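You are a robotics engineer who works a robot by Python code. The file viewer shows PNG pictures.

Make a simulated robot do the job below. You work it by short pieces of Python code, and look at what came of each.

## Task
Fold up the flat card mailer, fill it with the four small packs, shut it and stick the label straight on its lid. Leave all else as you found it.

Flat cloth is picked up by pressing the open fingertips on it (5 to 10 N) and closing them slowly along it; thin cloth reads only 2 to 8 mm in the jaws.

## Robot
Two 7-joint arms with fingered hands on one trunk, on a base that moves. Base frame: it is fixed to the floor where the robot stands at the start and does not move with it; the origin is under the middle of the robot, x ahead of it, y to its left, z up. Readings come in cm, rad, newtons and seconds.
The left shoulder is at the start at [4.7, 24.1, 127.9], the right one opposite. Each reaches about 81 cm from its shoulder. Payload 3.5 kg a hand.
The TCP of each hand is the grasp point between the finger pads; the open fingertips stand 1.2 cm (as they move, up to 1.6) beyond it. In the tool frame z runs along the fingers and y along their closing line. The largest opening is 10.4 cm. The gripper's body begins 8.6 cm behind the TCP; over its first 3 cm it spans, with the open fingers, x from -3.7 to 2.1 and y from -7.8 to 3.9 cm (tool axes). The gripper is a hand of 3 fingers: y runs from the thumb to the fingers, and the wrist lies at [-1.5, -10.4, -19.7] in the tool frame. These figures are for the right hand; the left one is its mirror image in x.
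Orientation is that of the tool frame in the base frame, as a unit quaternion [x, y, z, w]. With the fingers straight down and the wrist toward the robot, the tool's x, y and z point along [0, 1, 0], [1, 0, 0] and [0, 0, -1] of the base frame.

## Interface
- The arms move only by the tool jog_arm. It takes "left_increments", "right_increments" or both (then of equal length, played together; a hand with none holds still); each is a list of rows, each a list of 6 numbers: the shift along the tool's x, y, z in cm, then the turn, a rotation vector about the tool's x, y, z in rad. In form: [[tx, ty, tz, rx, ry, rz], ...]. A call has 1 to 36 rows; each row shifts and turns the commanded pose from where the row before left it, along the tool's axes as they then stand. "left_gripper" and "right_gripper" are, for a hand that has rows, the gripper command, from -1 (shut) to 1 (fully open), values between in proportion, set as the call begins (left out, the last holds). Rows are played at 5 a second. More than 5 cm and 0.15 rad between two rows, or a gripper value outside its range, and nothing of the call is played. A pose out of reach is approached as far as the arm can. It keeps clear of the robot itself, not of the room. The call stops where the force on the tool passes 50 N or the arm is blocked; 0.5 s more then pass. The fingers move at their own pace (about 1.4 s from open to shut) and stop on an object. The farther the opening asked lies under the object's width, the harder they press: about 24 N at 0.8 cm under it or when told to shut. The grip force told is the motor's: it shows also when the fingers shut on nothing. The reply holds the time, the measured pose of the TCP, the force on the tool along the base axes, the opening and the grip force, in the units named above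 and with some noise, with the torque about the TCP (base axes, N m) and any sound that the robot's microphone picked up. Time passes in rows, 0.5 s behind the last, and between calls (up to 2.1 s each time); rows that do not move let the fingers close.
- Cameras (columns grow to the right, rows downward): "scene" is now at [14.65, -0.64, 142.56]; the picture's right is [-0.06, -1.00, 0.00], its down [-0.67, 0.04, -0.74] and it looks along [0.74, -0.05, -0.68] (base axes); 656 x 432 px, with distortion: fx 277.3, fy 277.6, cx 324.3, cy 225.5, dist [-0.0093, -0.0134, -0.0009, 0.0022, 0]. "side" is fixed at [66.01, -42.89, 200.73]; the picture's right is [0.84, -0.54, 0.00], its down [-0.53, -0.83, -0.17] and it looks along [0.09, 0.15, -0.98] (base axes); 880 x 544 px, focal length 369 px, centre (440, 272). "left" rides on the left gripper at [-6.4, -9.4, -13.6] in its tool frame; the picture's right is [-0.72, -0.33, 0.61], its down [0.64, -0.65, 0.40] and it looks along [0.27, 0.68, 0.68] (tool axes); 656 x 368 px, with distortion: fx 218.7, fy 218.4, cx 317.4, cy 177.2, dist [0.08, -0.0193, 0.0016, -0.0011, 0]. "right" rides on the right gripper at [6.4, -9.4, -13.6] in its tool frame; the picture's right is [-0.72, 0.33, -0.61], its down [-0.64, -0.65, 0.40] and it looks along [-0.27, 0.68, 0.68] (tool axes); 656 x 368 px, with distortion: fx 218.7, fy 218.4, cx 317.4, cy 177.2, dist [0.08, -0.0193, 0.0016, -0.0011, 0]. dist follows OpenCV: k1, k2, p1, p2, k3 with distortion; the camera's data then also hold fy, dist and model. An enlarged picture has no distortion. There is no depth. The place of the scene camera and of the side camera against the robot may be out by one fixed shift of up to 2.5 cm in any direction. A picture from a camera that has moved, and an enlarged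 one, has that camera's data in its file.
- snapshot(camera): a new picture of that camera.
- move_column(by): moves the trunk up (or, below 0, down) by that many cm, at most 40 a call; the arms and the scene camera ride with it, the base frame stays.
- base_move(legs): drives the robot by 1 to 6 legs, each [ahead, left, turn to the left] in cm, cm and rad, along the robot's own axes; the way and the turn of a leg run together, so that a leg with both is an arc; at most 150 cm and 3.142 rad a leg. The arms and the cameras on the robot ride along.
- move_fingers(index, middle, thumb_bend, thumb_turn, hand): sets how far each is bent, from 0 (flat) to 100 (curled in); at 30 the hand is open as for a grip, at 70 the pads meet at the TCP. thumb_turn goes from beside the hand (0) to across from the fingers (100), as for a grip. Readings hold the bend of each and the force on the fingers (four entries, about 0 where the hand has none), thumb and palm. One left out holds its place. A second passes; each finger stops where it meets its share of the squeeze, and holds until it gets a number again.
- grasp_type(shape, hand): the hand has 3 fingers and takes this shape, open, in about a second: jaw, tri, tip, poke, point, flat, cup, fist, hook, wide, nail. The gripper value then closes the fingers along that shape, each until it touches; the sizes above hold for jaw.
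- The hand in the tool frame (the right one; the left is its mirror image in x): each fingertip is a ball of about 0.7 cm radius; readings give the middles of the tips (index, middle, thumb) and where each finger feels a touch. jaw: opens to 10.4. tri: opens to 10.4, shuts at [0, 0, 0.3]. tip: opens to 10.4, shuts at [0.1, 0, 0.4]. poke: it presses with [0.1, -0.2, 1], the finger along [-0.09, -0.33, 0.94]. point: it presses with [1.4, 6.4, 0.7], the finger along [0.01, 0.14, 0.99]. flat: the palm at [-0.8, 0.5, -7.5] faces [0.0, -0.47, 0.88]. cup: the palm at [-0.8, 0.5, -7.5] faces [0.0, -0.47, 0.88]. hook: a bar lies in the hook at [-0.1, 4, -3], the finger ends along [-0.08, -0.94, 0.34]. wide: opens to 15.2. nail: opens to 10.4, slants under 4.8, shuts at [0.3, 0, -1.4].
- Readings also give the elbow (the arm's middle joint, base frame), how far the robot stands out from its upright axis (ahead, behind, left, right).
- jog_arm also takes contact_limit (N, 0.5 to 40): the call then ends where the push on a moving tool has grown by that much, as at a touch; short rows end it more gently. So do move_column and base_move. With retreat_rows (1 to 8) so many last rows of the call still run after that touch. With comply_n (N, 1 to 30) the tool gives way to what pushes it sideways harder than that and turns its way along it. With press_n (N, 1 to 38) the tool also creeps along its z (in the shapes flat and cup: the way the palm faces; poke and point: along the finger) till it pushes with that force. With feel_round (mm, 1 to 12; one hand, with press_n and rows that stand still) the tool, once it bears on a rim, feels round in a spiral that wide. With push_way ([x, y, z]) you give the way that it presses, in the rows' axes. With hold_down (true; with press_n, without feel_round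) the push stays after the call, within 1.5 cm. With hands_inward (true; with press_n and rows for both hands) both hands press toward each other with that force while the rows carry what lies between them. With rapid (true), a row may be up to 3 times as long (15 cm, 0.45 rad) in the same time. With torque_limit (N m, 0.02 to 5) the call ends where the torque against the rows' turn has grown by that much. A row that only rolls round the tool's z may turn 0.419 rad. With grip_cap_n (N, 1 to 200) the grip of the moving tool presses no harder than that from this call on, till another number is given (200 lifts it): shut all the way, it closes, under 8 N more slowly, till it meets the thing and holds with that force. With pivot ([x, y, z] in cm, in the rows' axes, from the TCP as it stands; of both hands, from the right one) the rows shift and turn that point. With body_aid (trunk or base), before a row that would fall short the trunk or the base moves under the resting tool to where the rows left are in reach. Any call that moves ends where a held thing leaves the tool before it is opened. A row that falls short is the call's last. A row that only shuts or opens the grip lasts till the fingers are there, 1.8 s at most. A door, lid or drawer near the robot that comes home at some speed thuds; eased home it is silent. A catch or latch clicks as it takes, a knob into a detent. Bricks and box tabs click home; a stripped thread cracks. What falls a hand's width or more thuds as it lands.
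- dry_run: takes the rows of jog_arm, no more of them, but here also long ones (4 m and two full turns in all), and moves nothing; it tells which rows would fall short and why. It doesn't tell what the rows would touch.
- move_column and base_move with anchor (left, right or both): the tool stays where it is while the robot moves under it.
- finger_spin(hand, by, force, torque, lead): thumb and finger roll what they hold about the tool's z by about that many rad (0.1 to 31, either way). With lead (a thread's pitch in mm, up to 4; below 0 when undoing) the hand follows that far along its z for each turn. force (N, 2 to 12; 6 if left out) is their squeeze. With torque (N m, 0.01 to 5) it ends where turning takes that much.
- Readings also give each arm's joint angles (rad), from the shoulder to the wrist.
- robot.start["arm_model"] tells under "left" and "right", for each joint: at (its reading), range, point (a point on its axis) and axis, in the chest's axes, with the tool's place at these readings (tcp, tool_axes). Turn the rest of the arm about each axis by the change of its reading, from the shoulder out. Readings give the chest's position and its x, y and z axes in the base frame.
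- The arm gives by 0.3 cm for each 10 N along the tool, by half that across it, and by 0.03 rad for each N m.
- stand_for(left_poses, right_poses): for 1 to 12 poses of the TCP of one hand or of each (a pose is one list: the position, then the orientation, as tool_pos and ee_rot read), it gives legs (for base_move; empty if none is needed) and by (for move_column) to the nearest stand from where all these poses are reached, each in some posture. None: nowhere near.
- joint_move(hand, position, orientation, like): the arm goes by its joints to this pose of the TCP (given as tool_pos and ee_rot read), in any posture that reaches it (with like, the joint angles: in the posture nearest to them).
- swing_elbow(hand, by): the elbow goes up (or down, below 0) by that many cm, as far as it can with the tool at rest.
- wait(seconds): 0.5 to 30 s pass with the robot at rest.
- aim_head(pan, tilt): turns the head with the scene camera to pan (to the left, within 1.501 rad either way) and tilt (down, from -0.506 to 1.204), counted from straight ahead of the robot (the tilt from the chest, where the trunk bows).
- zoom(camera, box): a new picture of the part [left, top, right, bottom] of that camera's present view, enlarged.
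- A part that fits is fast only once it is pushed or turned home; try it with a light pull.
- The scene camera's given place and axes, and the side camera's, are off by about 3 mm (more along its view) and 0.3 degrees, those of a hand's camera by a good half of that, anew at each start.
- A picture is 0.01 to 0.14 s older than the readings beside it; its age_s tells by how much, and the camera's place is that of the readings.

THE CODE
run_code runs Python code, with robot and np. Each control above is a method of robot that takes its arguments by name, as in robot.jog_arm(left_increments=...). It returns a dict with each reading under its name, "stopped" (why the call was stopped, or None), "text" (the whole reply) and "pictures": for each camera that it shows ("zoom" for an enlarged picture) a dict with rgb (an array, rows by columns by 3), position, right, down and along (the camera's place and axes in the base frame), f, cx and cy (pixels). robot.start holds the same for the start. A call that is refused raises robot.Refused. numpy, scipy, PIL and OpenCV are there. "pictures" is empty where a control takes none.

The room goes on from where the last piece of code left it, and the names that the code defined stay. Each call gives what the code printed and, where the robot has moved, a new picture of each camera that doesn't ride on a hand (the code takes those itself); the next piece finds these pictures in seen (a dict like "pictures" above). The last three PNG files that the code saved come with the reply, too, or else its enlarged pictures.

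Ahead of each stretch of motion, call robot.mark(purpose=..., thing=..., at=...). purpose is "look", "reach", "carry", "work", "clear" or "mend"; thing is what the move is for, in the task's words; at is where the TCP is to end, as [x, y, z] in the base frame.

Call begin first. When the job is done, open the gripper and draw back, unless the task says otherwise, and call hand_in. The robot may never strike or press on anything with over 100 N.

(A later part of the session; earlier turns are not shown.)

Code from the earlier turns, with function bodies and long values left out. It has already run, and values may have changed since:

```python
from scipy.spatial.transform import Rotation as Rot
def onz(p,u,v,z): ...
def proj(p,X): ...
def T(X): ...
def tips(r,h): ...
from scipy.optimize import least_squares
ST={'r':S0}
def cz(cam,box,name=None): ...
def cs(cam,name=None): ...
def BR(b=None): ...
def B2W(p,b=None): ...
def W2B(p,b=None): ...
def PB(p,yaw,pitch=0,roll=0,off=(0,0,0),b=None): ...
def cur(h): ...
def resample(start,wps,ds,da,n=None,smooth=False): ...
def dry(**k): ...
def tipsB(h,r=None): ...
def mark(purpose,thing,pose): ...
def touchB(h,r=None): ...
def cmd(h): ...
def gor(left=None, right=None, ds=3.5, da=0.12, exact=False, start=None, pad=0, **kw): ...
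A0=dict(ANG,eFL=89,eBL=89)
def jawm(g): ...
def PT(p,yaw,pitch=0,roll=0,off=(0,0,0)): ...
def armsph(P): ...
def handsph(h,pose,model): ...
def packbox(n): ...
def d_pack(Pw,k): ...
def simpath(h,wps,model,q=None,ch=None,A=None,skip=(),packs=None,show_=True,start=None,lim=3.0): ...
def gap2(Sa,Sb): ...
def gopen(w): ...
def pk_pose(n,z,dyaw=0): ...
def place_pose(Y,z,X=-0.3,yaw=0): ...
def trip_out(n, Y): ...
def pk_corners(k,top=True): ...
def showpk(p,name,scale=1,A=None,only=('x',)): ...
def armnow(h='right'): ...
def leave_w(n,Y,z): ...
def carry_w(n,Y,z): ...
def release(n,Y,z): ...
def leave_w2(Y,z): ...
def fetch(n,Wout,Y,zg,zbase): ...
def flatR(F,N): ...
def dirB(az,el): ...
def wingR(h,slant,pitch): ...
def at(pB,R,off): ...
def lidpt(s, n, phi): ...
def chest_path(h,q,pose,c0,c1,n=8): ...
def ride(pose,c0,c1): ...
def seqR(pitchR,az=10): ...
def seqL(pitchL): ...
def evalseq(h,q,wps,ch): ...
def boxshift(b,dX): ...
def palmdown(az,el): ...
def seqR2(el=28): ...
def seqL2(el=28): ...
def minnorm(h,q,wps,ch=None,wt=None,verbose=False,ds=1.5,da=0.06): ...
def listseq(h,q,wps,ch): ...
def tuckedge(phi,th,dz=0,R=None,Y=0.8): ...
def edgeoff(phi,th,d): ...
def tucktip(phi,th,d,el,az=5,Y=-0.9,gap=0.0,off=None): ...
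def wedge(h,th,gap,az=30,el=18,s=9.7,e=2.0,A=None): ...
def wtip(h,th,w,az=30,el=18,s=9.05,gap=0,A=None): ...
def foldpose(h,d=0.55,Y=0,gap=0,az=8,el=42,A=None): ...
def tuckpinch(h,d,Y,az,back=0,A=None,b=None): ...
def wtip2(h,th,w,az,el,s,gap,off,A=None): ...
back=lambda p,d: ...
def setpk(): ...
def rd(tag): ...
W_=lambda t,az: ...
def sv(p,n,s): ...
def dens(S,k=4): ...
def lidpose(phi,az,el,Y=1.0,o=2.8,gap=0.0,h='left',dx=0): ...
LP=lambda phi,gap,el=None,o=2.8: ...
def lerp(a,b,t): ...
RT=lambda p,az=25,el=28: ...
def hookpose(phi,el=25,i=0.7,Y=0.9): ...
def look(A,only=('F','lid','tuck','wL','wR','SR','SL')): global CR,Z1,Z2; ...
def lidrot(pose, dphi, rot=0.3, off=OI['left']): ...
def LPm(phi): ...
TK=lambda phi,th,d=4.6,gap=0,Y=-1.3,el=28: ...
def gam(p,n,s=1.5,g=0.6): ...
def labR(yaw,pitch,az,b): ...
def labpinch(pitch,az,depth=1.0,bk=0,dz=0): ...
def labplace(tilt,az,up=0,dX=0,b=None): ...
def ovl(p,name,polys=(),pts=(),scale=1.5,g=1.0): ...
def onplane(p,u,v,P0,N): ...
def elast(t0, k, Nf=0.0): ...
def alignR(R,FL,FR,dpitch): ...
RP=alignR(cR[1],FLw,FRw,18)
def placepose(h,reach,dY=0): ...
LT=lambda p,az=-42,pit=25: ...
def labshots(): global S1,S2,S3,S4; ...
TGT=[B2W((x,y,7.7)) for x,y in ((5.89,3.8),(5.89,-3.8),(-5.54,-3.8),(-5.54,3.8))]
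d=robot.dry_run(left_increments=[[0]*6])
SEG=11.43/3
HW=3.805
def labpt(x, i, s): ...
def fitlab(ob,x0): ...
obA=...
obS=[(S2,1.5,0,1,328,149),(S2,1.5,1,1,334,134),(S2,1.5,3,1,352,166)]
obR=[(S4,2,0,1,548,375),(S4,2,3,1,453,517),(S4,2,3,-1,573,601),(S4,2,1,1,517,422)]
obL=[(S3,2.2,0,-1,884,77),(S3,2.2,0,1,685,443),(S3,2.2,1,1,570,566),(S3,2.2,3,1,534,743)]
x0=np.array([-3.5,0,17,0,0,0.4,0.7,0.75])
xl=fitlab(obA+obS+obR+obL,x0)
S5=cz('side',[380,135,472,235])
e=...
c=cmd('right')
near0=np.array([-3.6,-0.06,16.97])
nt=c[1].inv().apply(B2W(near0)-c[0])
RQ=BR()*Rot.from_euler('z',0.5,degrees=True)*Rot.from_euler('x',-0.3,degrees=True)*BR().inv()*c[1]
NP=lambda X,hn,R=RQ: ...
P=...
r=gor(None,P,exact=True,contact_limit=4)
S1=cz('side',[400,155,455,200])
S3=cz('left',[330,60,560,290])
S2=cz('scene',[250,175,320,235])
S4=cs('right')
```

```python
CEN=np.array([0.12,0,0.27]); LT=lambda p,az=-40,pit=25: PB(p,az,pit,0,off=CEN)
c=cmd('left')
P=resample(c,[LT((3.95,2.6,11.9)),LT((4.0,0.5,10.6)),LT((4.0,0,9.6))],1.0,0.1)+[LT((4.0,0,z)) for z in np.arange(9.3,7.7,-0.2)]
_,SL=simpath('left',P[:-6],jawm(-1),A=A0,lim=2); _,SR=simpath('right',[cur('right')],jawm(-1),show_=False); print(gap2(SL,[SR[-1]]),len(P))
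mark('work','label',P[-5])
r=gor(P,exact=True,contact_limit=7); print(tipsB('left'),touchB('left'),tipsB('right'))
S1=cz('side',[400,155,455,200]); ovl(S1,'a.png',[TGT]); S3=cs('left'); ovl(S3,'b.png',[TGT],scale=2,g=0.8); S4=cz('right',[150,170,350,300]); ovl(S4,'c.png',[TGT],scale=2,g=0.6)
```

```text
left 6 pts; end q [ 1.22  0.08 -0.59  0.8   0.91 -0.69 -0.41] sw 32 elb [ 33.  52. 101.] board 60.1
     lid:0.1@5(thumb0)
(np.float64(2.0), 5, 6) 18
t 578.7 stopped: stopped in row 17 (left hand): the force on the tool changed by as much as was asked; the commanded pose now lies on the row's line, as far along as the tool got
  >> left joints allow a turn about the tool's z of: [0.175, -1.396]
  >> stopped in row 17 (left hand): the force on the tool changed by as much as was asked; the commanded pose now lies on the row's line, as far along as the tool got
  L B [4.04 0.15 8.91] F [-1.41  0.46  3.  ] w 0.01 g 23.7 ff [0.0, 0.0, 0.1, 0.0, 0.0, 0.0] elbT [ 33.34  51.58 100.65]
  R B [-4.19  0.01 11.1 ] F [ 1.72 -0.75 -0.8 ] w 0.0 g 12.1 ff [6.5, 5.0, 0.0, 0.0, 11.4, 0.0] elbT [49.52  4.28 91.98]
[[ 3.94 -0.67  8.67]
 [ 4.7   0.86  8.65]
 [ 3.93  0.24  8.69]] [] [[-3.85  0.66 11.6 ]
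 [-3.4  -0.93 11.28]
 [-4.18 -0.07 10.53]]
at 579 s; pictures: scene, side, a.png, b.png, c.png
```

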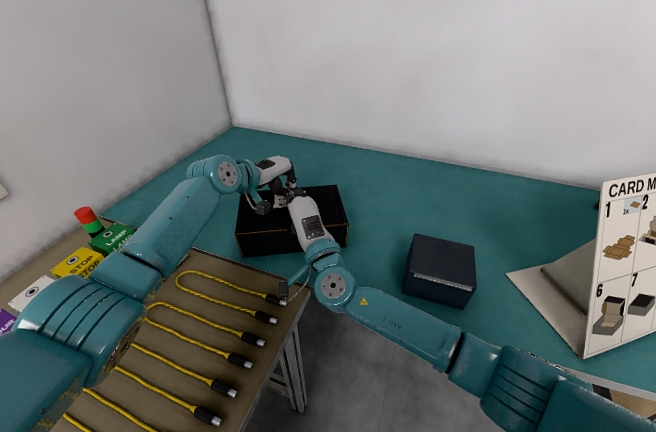

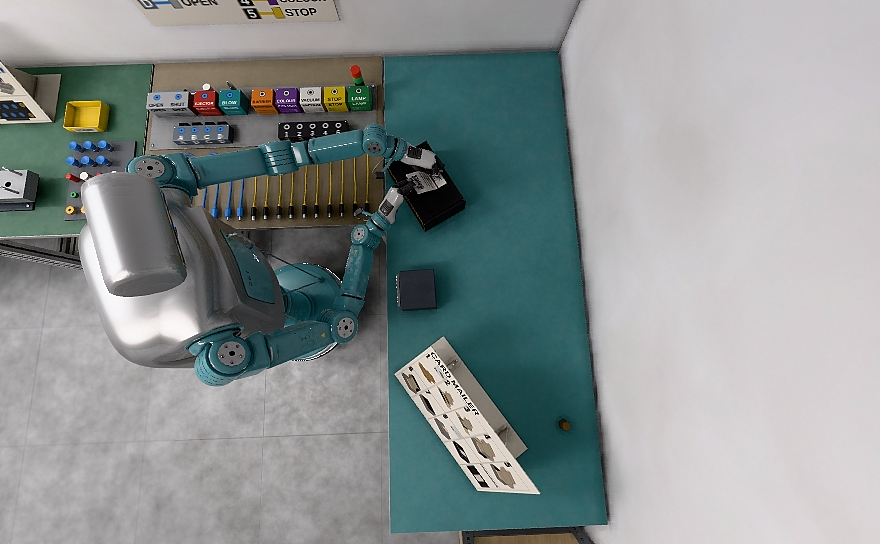

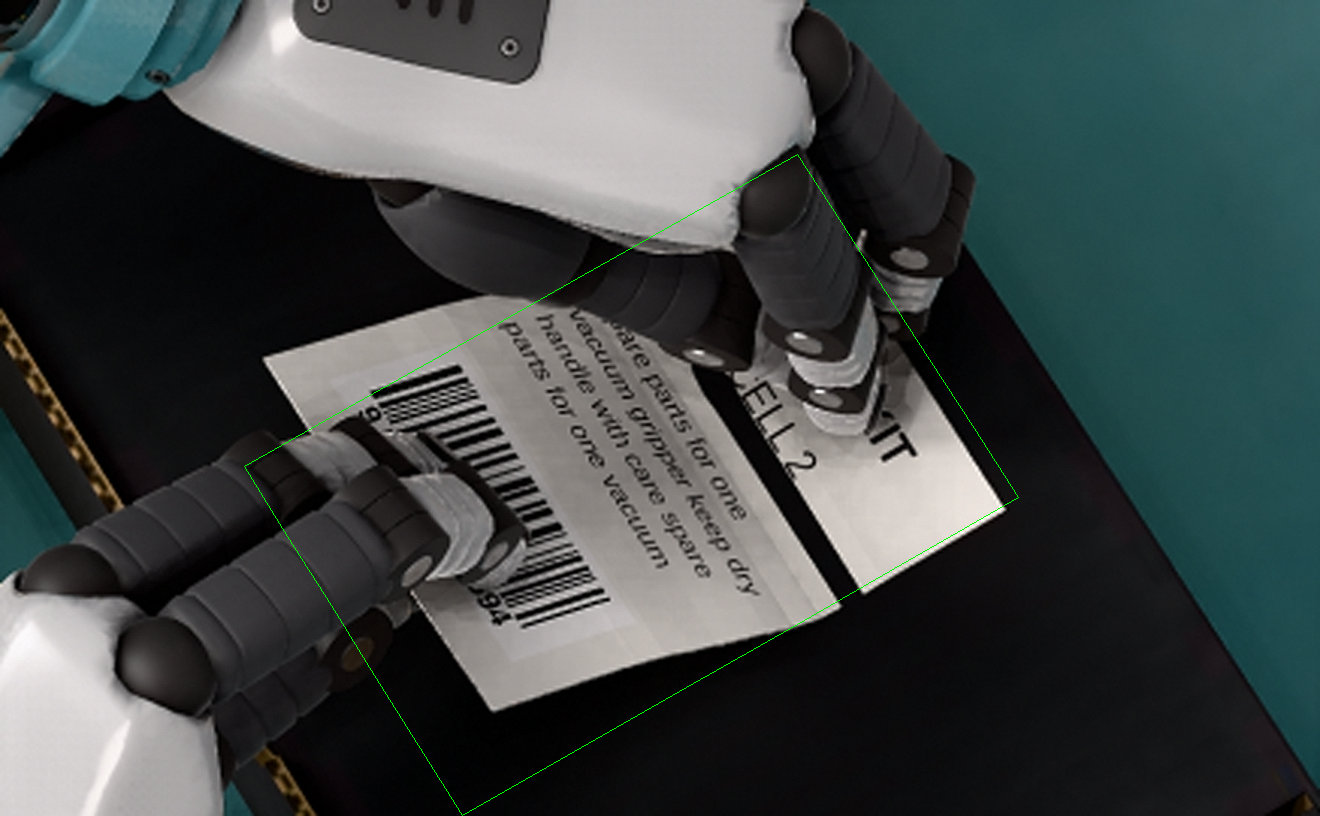

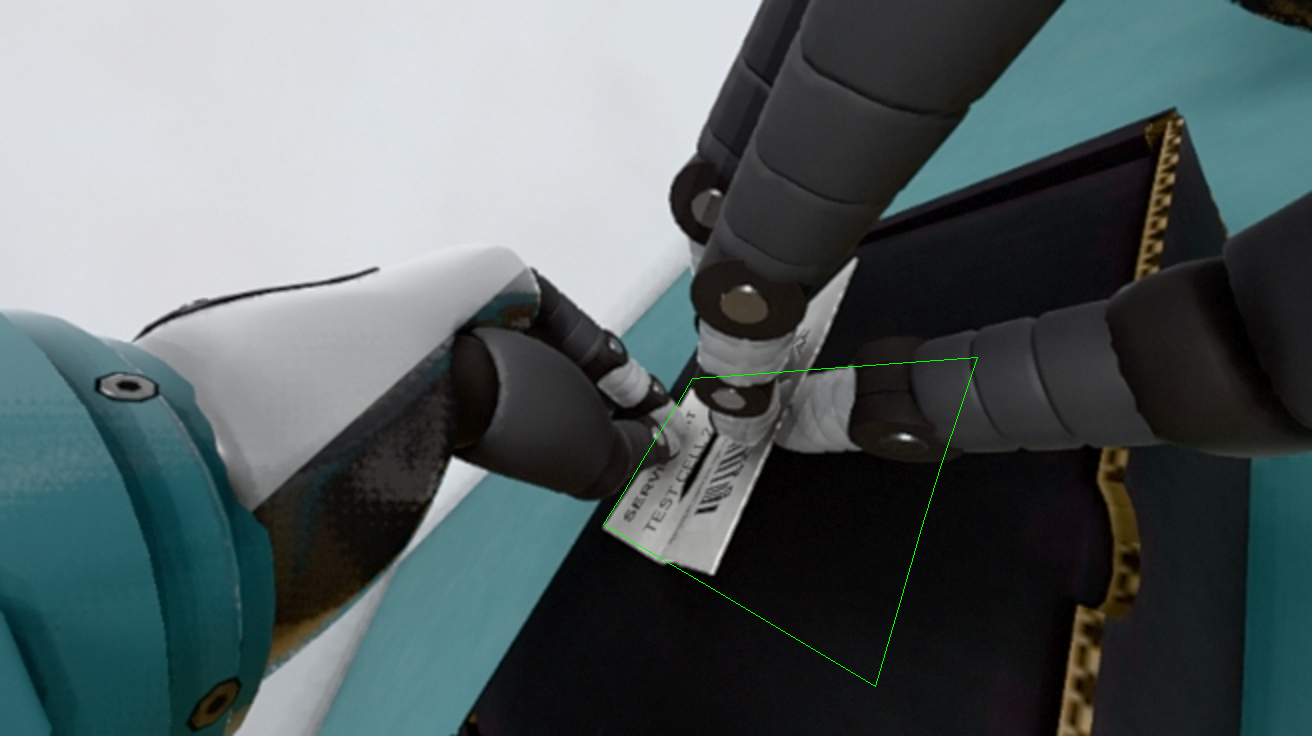

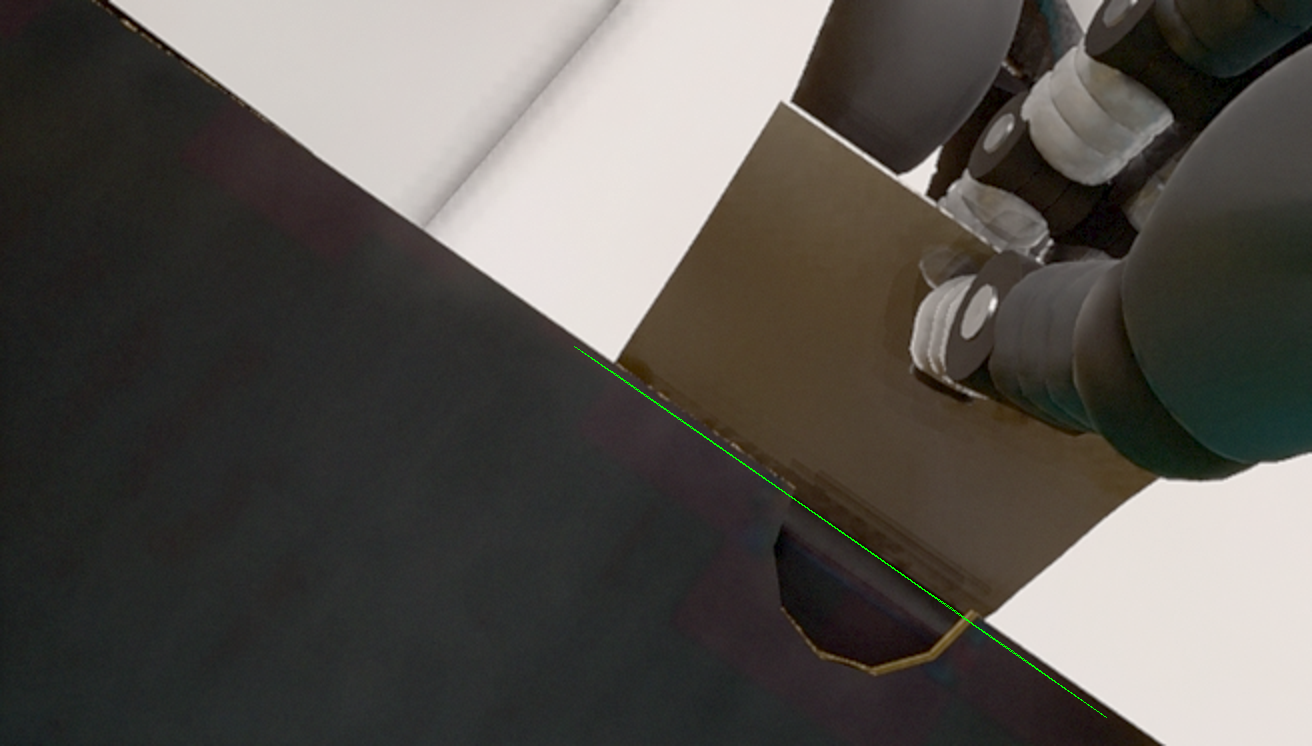

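```python
cR=cmd('right'); cL=cmd('left')
r1=(cR[0]+[0,0,0.35],cR[1]); r2=back(r1,1.6); r3=back(r1,4.0)
Rend=PT((59,24,98),30,58); rm=(lerp(r3,Rend,0.35)[0]+BR().apply([-1.5,0,0.8]),lerp(r3,Rend,0.3)[1])
PR=[r1,back(r1,0.7),r2,back(r1,2.8),r3]+resample(r3,[rm,Rend],2.6,0.1)
_,SR=simpath('right',PR,jawm(gopen(1.1)),A=A0,lim=3); _,SL=simpath('left',[cL],jawm(-1),show_=False); print(gap2([SL[-1]],SR))
dn=(cL[0]-[0,0,0.3],cL[1]); PL=[dn]*len(PR)
mark('clear','label',Rend)
r=gor(PL,PR,exact=True,right_gripper=gopen(1.1)); print(tipsB('left'),touchB('left'),tipsB('right'))
S1=cz('side',[400,155,455,205]); ovl(S1,'a.png',[TGT]); S3=cs('left'); ovl(S3,'b.png',[TGT],scale=2,g=0.8); S2=cz('scene',[250,175,330,240]); ovl(S2,'c.png',[TGT],g=0.8)
```

```text
right 62 pts; end q [ 2.84 -0.03 -0.14  0.36  0.13 -1.24  0.28] sw 18 elb [ 40.   2. 142.] board 18.5
     F:1.3@0(thumb3) lid:1.6@0(thumb2) tuck:1.6@0(thumb2) reach:-55.5@60() jlim:1.2@60(q2)
(np.float64(2.1), 0, 62)
Traceback (most recent call last):
  File "code328", line 8, in <module>
    r=gor(PL,PR,exact=True,right_gripper=gopen(1.1)); print(tipsB('left'),touchB('left'),tipsB('right'))
  File "code166", line 4, in gor
    r=upd(robot.jog_arm(**rows,**kw))
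          ~~~~~~~~~~~~~^^^^^^^^^^^^^
Refused: the rows must be a list of 1 to 36 entries
at 579 s; pictures: scene, side
```

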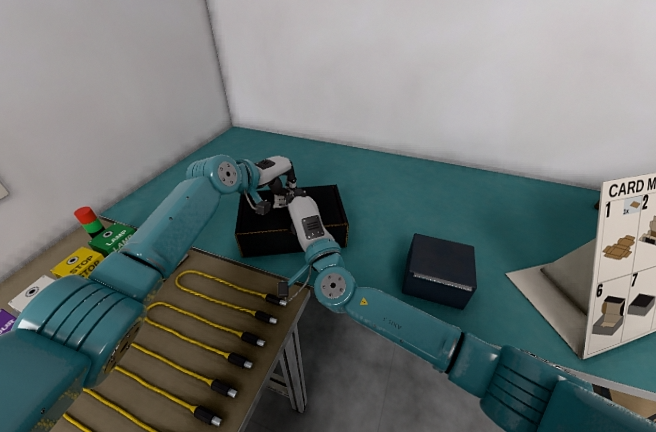

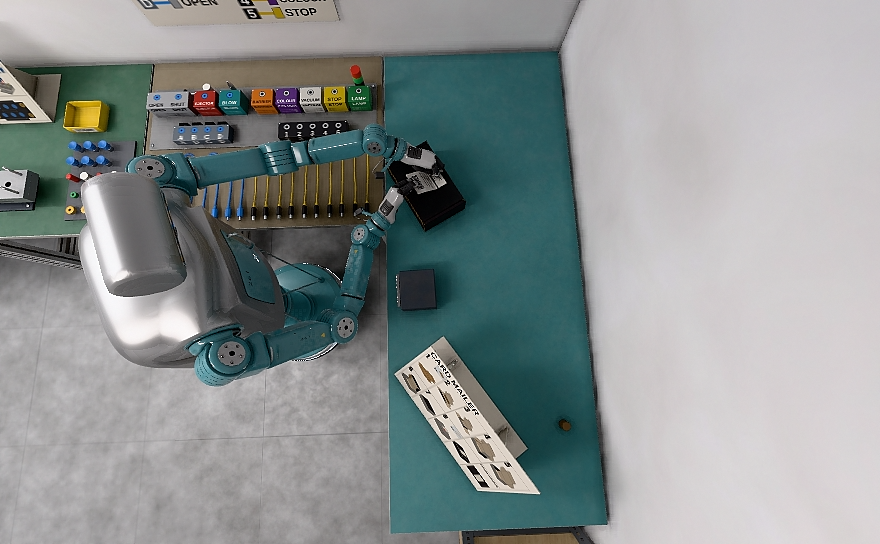

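```python
Rend=PT((59,28,16),38,64); print(T(Rend[0]),T(r3[0]))
rm=(lerp(r3,Rend,0.35)[0]+BR().apply([-1.2,0,0.5]),lerp(r3,Rend,0.3)[1])
PR=[r1,back(r1,0.7),r2,back(r1,2.8),r3]+resample(r3,[rm,Rend],2.4,0.1); print(len(PR))
_,SR=simpath('right',PR,jawm(gopen(1.1)),A=A0,lim=5); print(gap2([SL[-1]],SR))
_,SL3=simpath('left',[LT((0,0,10)),LT((-3.8,0,8.5))],jawm(-1),A=A0); print(gap2(SL3,[SR[-1]])); dry(right=PR,exact=True)
```

```text
[59. 28. 96.] [68.73 45.23 92.93]
14
right 17 pts; end q [ 0.49  0.64 -1.09  2.34 -1.06 -1.06  1.36] sw 46 elb [ 46. -14.  90.] board 20.3
     F:1.2@0(thumb3) lid:1.6@0(thumb2) tuck:1.6@0(thumb2) reach:3.3@1() jlim:1.7@16(q4)
(np.float64(2.1), 0, 17)
left 6 pts; end q [ 0.95  0.21 -0.59  1.38  0.65 -0.86 -0.07] sw 32 elb [27. 53. 94.] board 58.6
     F:1.2@5(thumb3) lid:-0.1@5(thumb0) tuck:1.2@5(thumb2)
(np.float64(12.4), 5, 6)
14 rows: every row is in reach
right fingertips at the last pose, as now bent (base frame): [[65.2, -7.8, 96.5], [65.4, -9.5, 96.2], [64.8, -8.5, 95.5]]
at 579 s; pictures: scene, side
```

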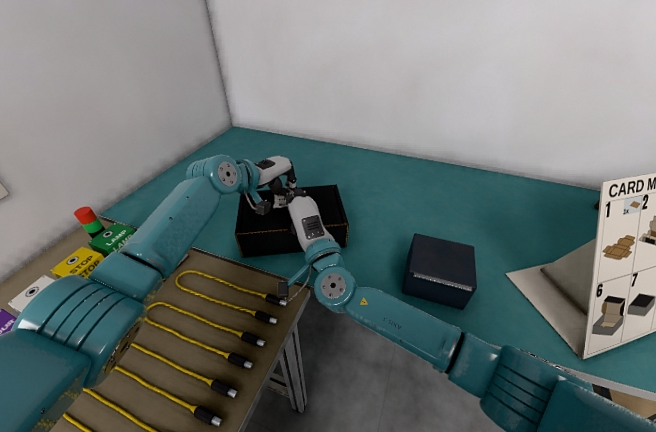

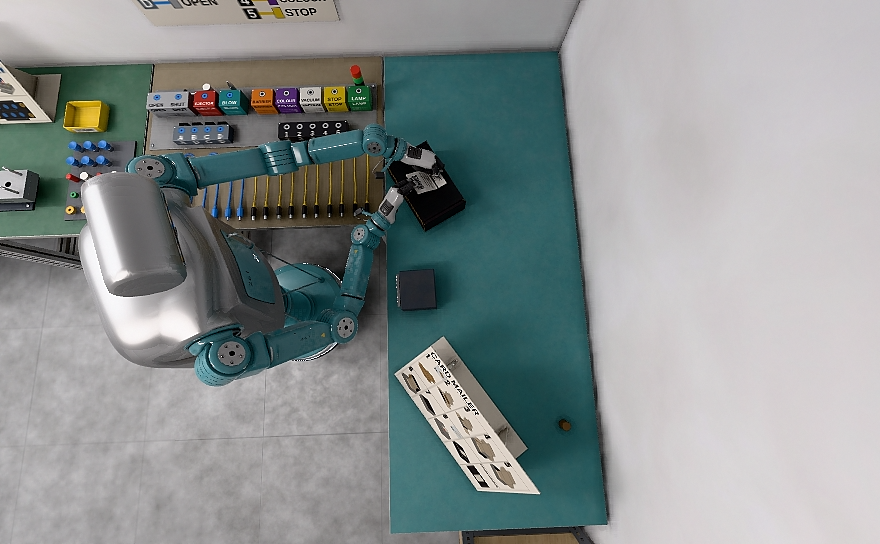

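```python
Rmid=lerp(r3,Rend,0.62); Rmid=(Rmid[0]+BR().apply([-0.8,0,0.3]),Rmid[1]); print(W2B(Rmid[0]))
PR=[r1,back(r1,0.7),r2,back(r1,2.8),r3]+resample(r3,[rm,Rmid],2.0,0.1)
_,SR=simpath('right',PR,jawm(gopen(1.1)),A=A0,lim=3); g2=gap2(SL3,[SR[-1]]); print(g2,len(PR))
assert g2[0]>4 and len(PR)<16
PL=[dn]*len(PR)
mark('clear','label',Rmid)
r=gor(PL,PR,exact=True,right_gripper=gopen(1.1)); print(tipsB('left'),touchB('left'),tipsB('right'))
S1=cz('side',[400,155,455,205]); ovl(S1,'a.png',[TGT]); S3=cs('left'); ovl(S3,'b.png',[TGT],scale=2,g=0.8); S2=cz('scene',[250,175,330,240]); ovl(S2,'c.png',[TGT],g=0.8)
```

```text
[-19.26  -6.95  15.13]
right 12 pts; end q [ 0.6   0.49 -1.08  2.1  -1.04 -0.94  1.42] sw 44 elb [47. -9. 89.] board 20.3
     F:1.2@0(thumb3) lid:1.6@0(thumb2) tuck:1.6@0(thumb2)
(np.float64(7.9), 5, 6) 12
t 581.6 stopped: None
  >> left joints allow a turn about the tool's z of: [0.175, -1.396]
  >> right joints allow a turn about the tool's z of: [1.222, -2.443]
  L B [4.   0.13 8.86] F [-0.51  0.19  4.2 ] w 0.01 g 24.1 ff [0.0, 0.1, 0.0, 0.0, 0.0, 0.0] elbT [ 33.16  51.55 100.53]
  R B [-19.43  -7.08  15.18] F [-1.09 -0.23 -0.2 ] w 1.06 g 0.0 ff [0.0, 0.0, 0.1, 0.1, 0.8, 0.1] elbT [46.56 -9.02 88.66]
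[[ 3.9  -0.68  8.63]
 [ 4.71  0.77  8.59]
 [ 3.95  0.22  8.77]] [] [[-18.71  -6.34  16.06]
 [-18.39  -7.99  16.19]
 [-19.72  -7.14  13.98]]
at 582 s; pictures: scene, side, a.png, b.png, c.png
```

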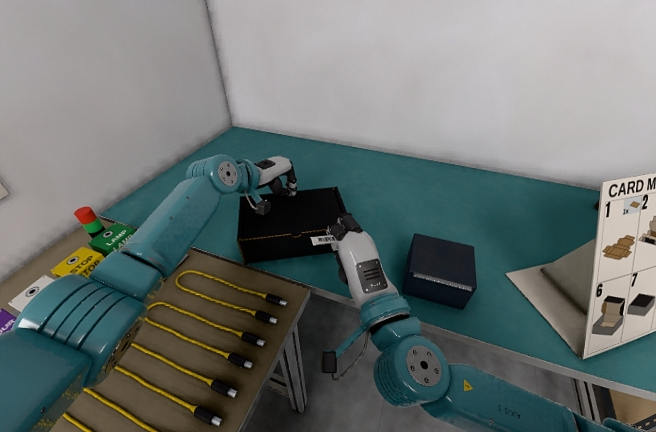

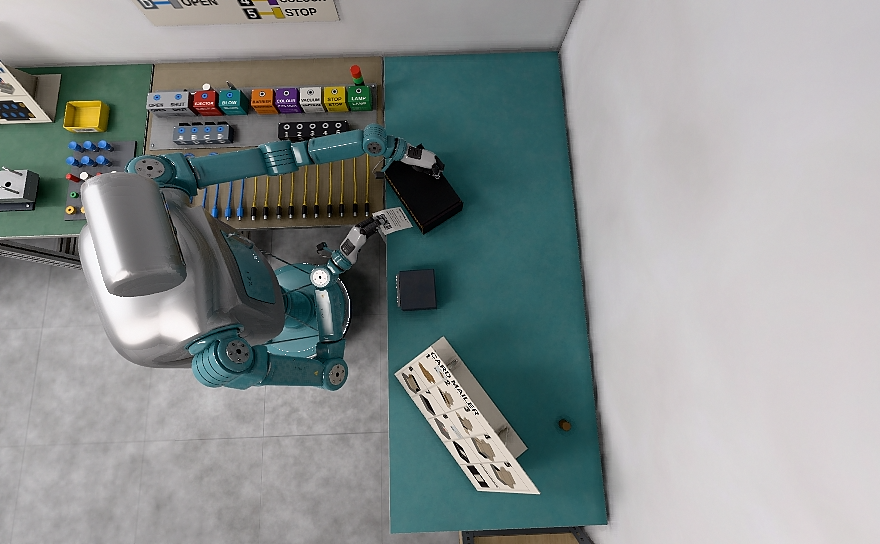

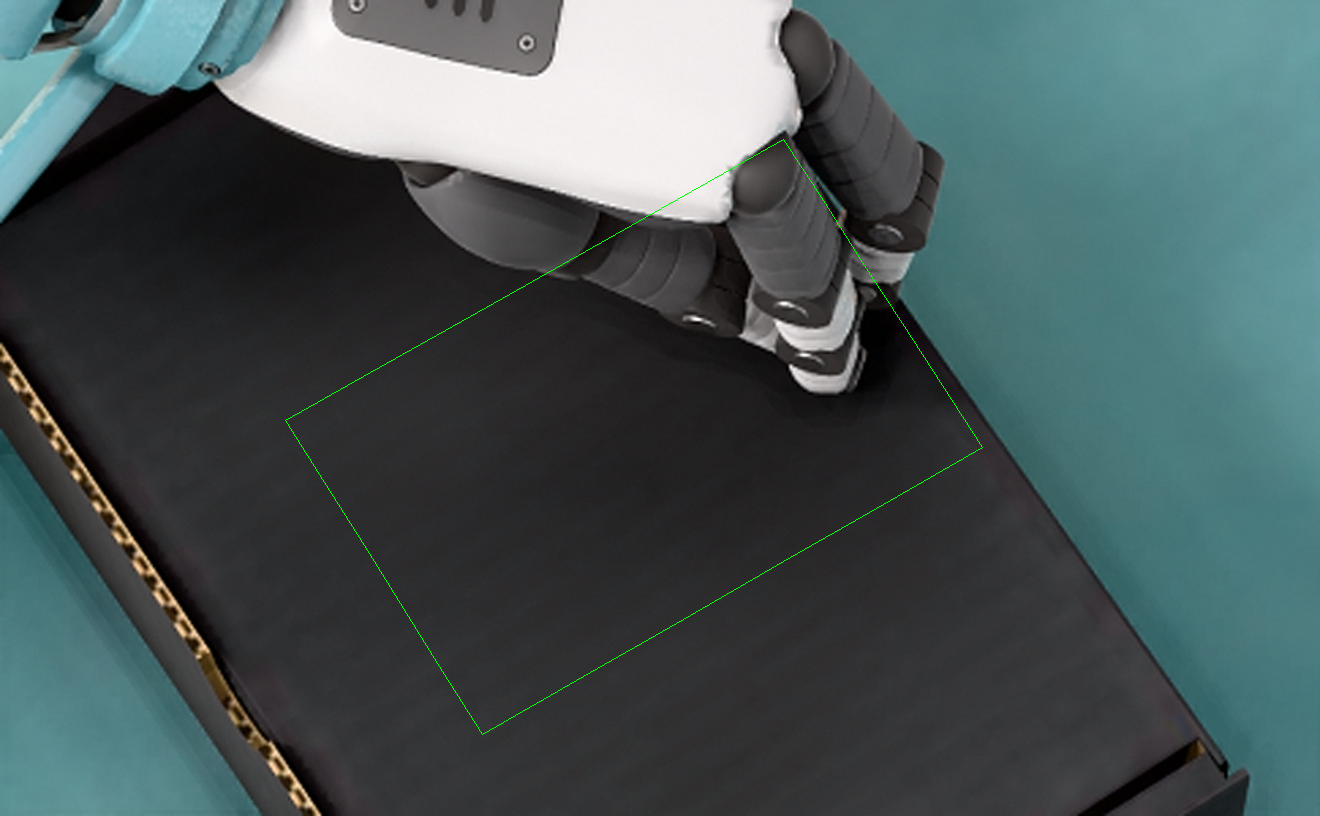

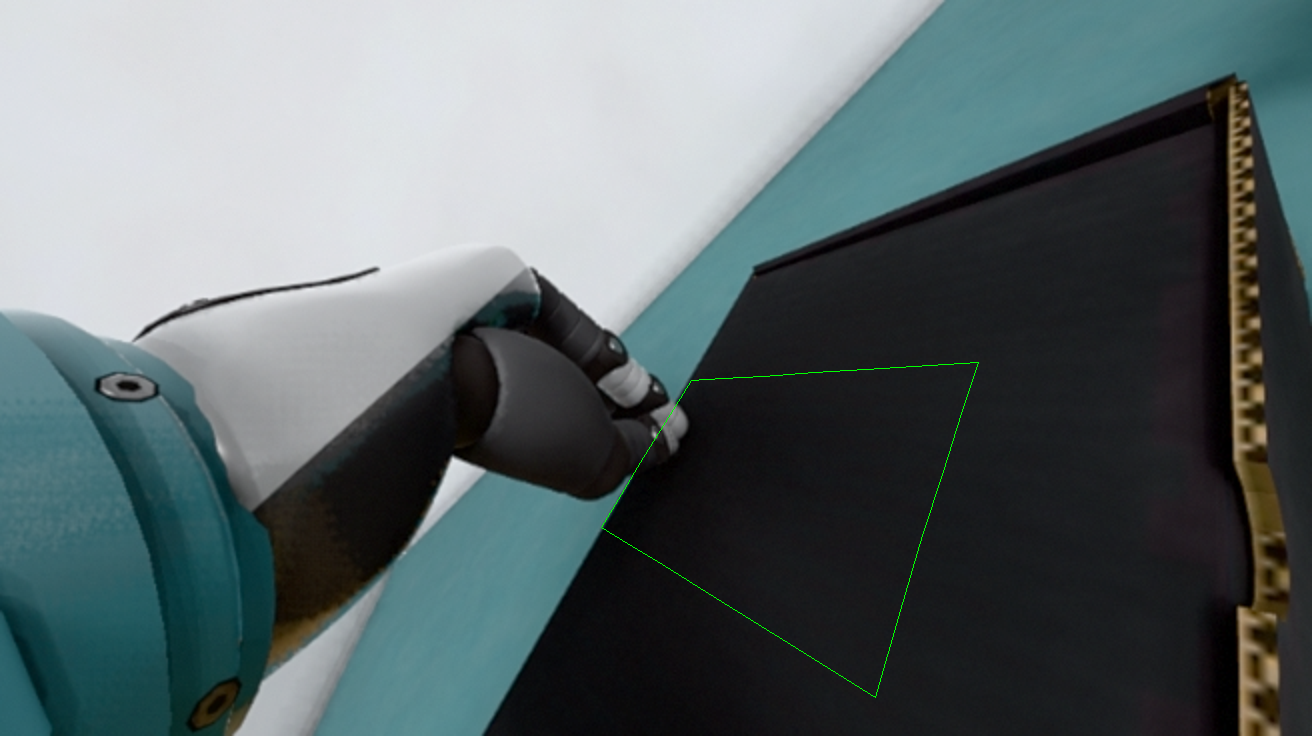

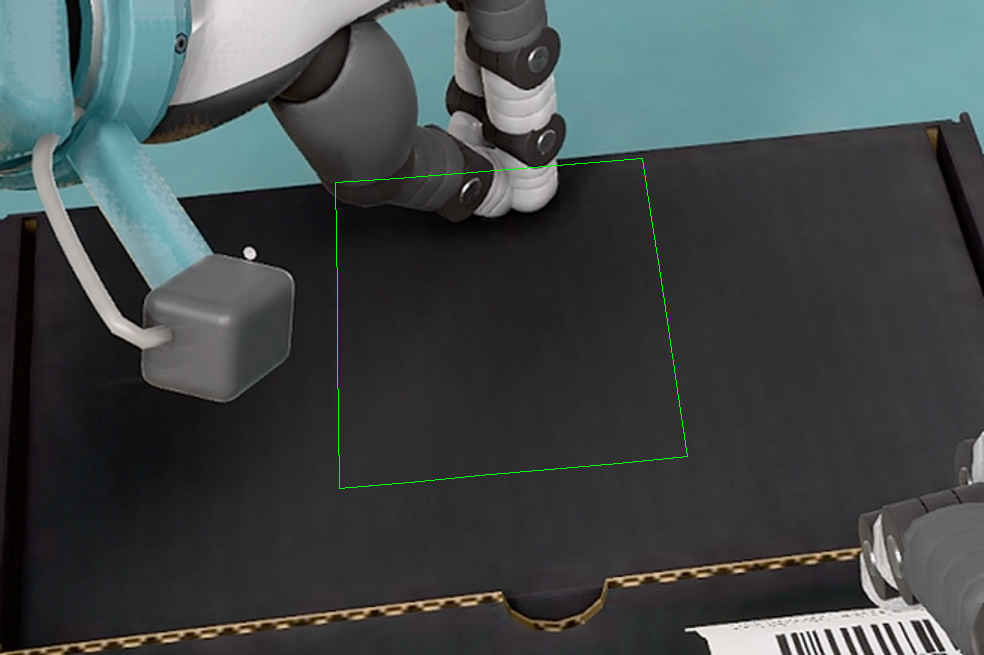

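```python
print(ST['r']['text'])
S1=cz('side',[360,195,430,250]); sv(S1,'a.png',1.5); S4=cs('right'); gam(S4,'b.png',2,0.75); S2=cz('scene',[290,205,380,275]); gam(S2,'c.png',1.5,0.8)
```

```text
time_s: 581.6
left_tool_pos: [94.08, 1.45, 88.86]
left_ee_rot: [0.891, 0.399, 0.089, 0.199]
left_wrist_force: [-0.5, 0.2, 4.2]
left_torque: [0.01, 0.05, -0.03]
left_gripper_width: 0.01
left_grasp_force: 24.1
left_shape: jaw
left_bend: [70.0, 72.0, 74.0, 100.0]
left_finger forces: [0.0, 0.1, 0.0, 0.0, 0.0, 0.0]
left_fingertips: [[-0.69, 0.3, 0.4], [0.94, 0.01, 0.3], [0.03, -0.12, 0.04]]
left_joint angles: [1.216, 0.066, -0.564, 0.785, 0.909, -0.682, -0.445]
left_elbow: [55.81, 25.34, 100.53]
right_tool_pos: [70.44, -5.06, 95.18]
right_ee_rot: [0.556, 0.633, 0.408, 0.352]
right_wrist_force: [-1.1, -0.2, -0.2]
right_torque: [-0.01, -0.02, 0.04]
right_gripper_width: 1.06
right_grasp_force: 0.0
right_shape: jaw
right_bend: [66.0, 65.0, 65.0, 100.0]
right_finger forces: [0.0, 0.0, 0.1, 0.1, 0.8, 0.1]
right_fingertips: [[0.62, 1.14, 0.39], [-1.06, 1.29, 0.37], [-0.02, -1.21, 0.23]]
right_touch: [-, -, [-0.06, -0.65, 0.29]]
right_joint angles: [0.572, 0.471, -1.045, 2.1, -1.042, -0.923, 1.401]
right_elbow: [34.23, -32.82, 88.66]
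left joints allow a turn about the tool's z of: [0.175, -1.396]
right joints allow a turn about the tool's z of: [1.222, -2.443]
trunk travel left (down, up): [-23.9, 51.5]
robot x, y, heading: [17.95, 4.78, -0.107]
stands out: [79.4, 24.0, 31.6, 42.5]
chest position: [24.28, 4.08, 114.52]
chest axes: [[0.9776, -0.1074, -0.1809], [0.1092, 0.994, 0.0], [0.1798, -0.0198, 0.9835]]
head pan, tilt: [-0.063, 0.742]
at 582 s; pictures: a.png, b.png, c.png
```

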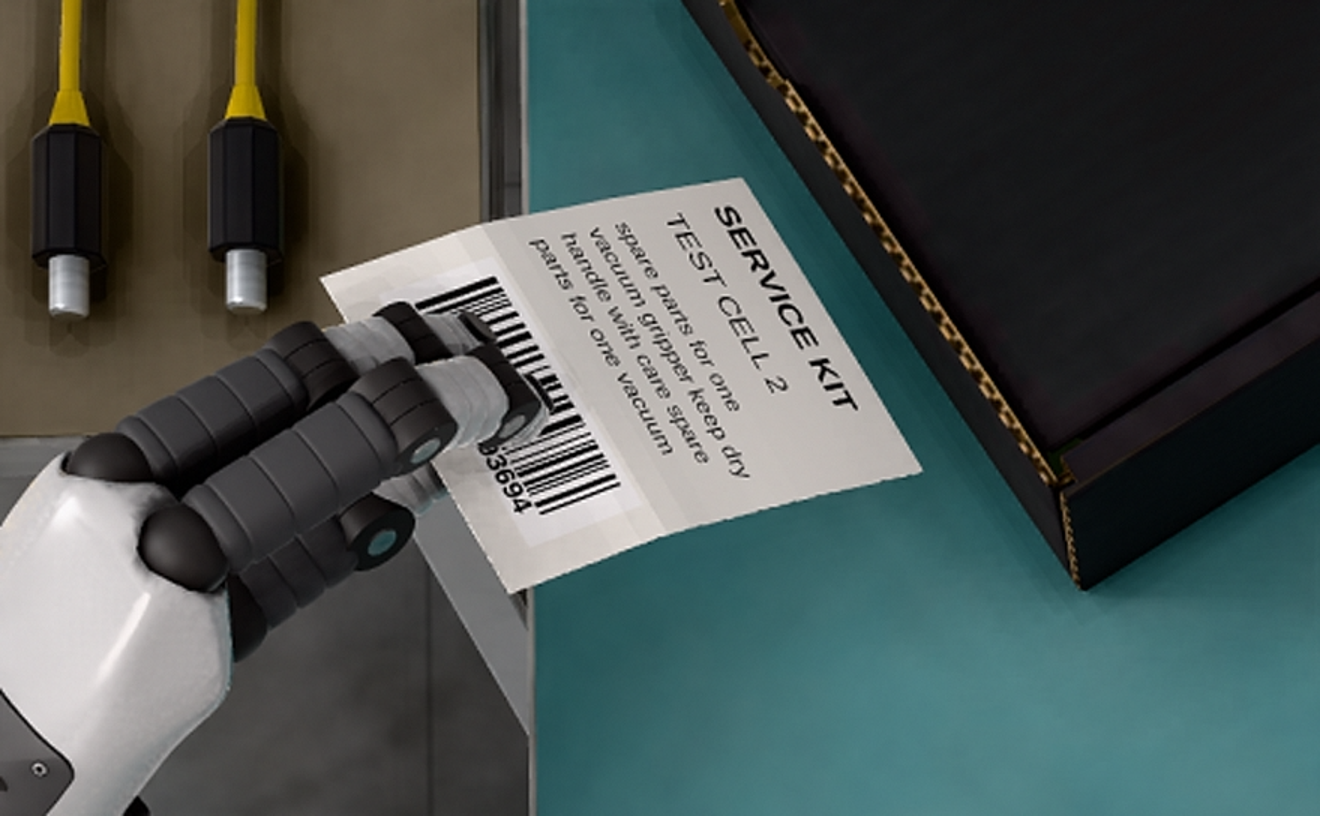

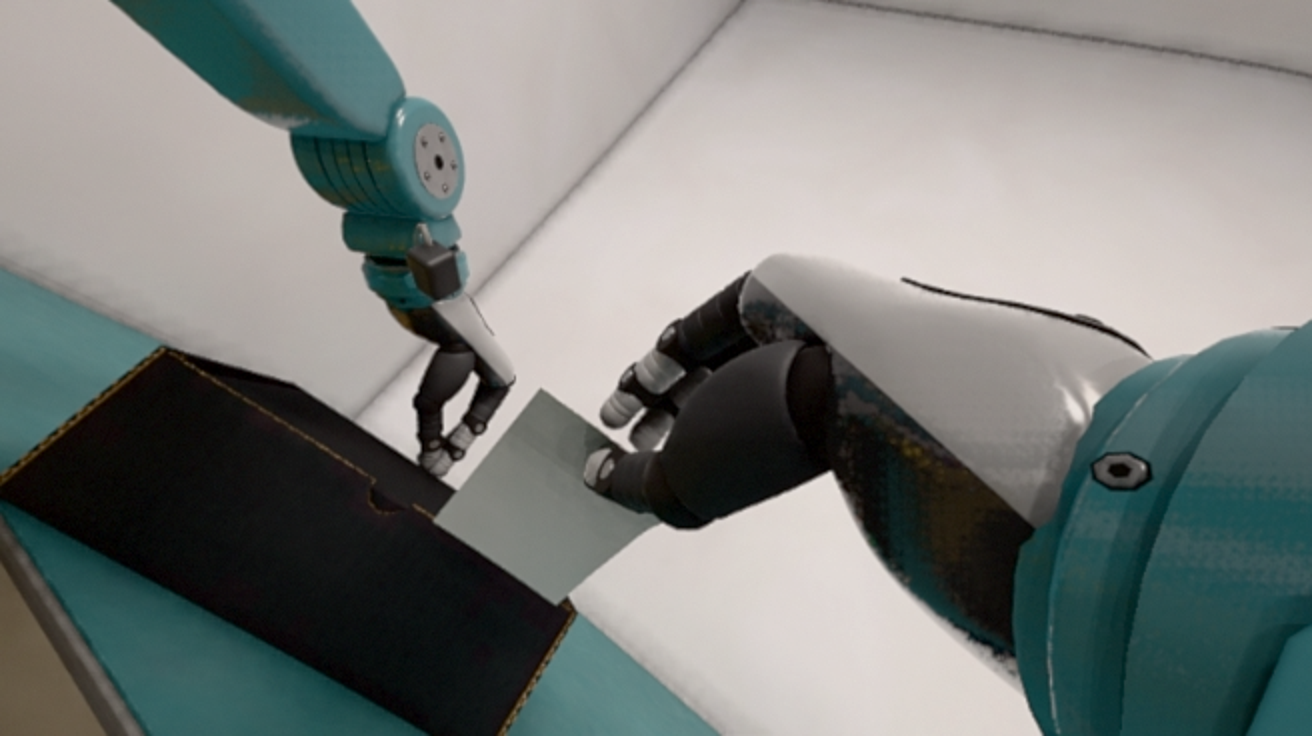

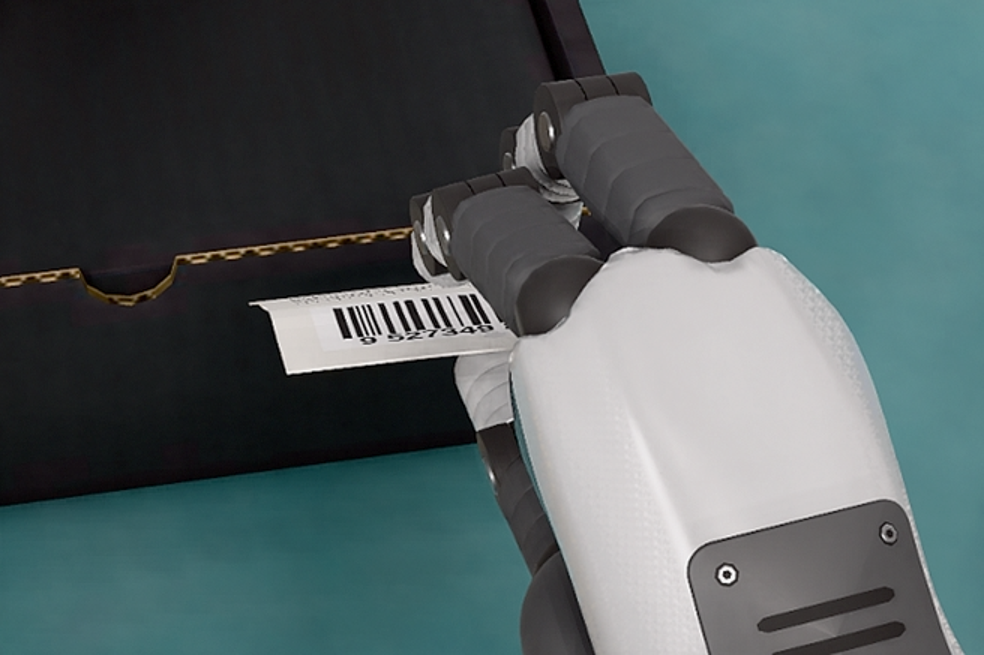

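```python
ob=[(S1,1.5,0,1,320,277),(S1,1.5,0,-1,510,593),(S1,1.5,1,1,481,224),(S1,1.5,1,-1,662,537),(S1,1.5,3,1,741,178),(S1,1.5,3,-1,922,471),
    (S2,1.5,0,1,287,374),(S2,1.5,3,1,249,302),(S4,2,0,1,541,388),(S4,2,3,1,433,521),(S4,2,3,-1,558,606)]
xl2=fitlab(ob,np.array([-20,-7,15,0,0,0.5,0.7,0.8]))
cR=cur('right'); inT=lambda x,c:[c[1].inv().apply(B2W(labpt(x,i,s))-c[0]).round(2) for i,s in ((0,1),(0,-1),(1,1),(1,-1),(3,0))]
print('now  ',inT(xl2,cR)); print('hover',inT(xl,(B2W((-2.96,-0.02,16.55)),RP)))
Z1=cz('side',[375,135,475,245]); gam(Z1,'a.png',1.5); Z2=cz('scene',[225,175,360,275]); gam(Z2,'b.png',1.5); a=cz('right',[170,195,270,255]); gam(a,'c.png',2,0.55)
```

```text
res 0.12 near [-20.    -7.04  14.88] yaw,roll [-0.19  0.17] tilts [29.3 35.3 50.2] far [-11.13  -7.05   7.89]
now   [array([ 3.88, -0.25,  0.2 ]), array([-3.62, -0.75, -0.97]), array([ 3.32, -0.57,  3.96]), array([-4.19, -1.07,  2.79]), array([-1.39, -3.17, 10.49])]
hover [array([3.82, 0.42, 0.08]), array([-3.59, -0.13, -1.56]), array([3.02, 0.09, 3.79]), array([-4.39, -0.47,  2.15]), array([-2.06, -2.7 , 10.02])]
at 582 s; pictures: a.png, b.png, c.png
```

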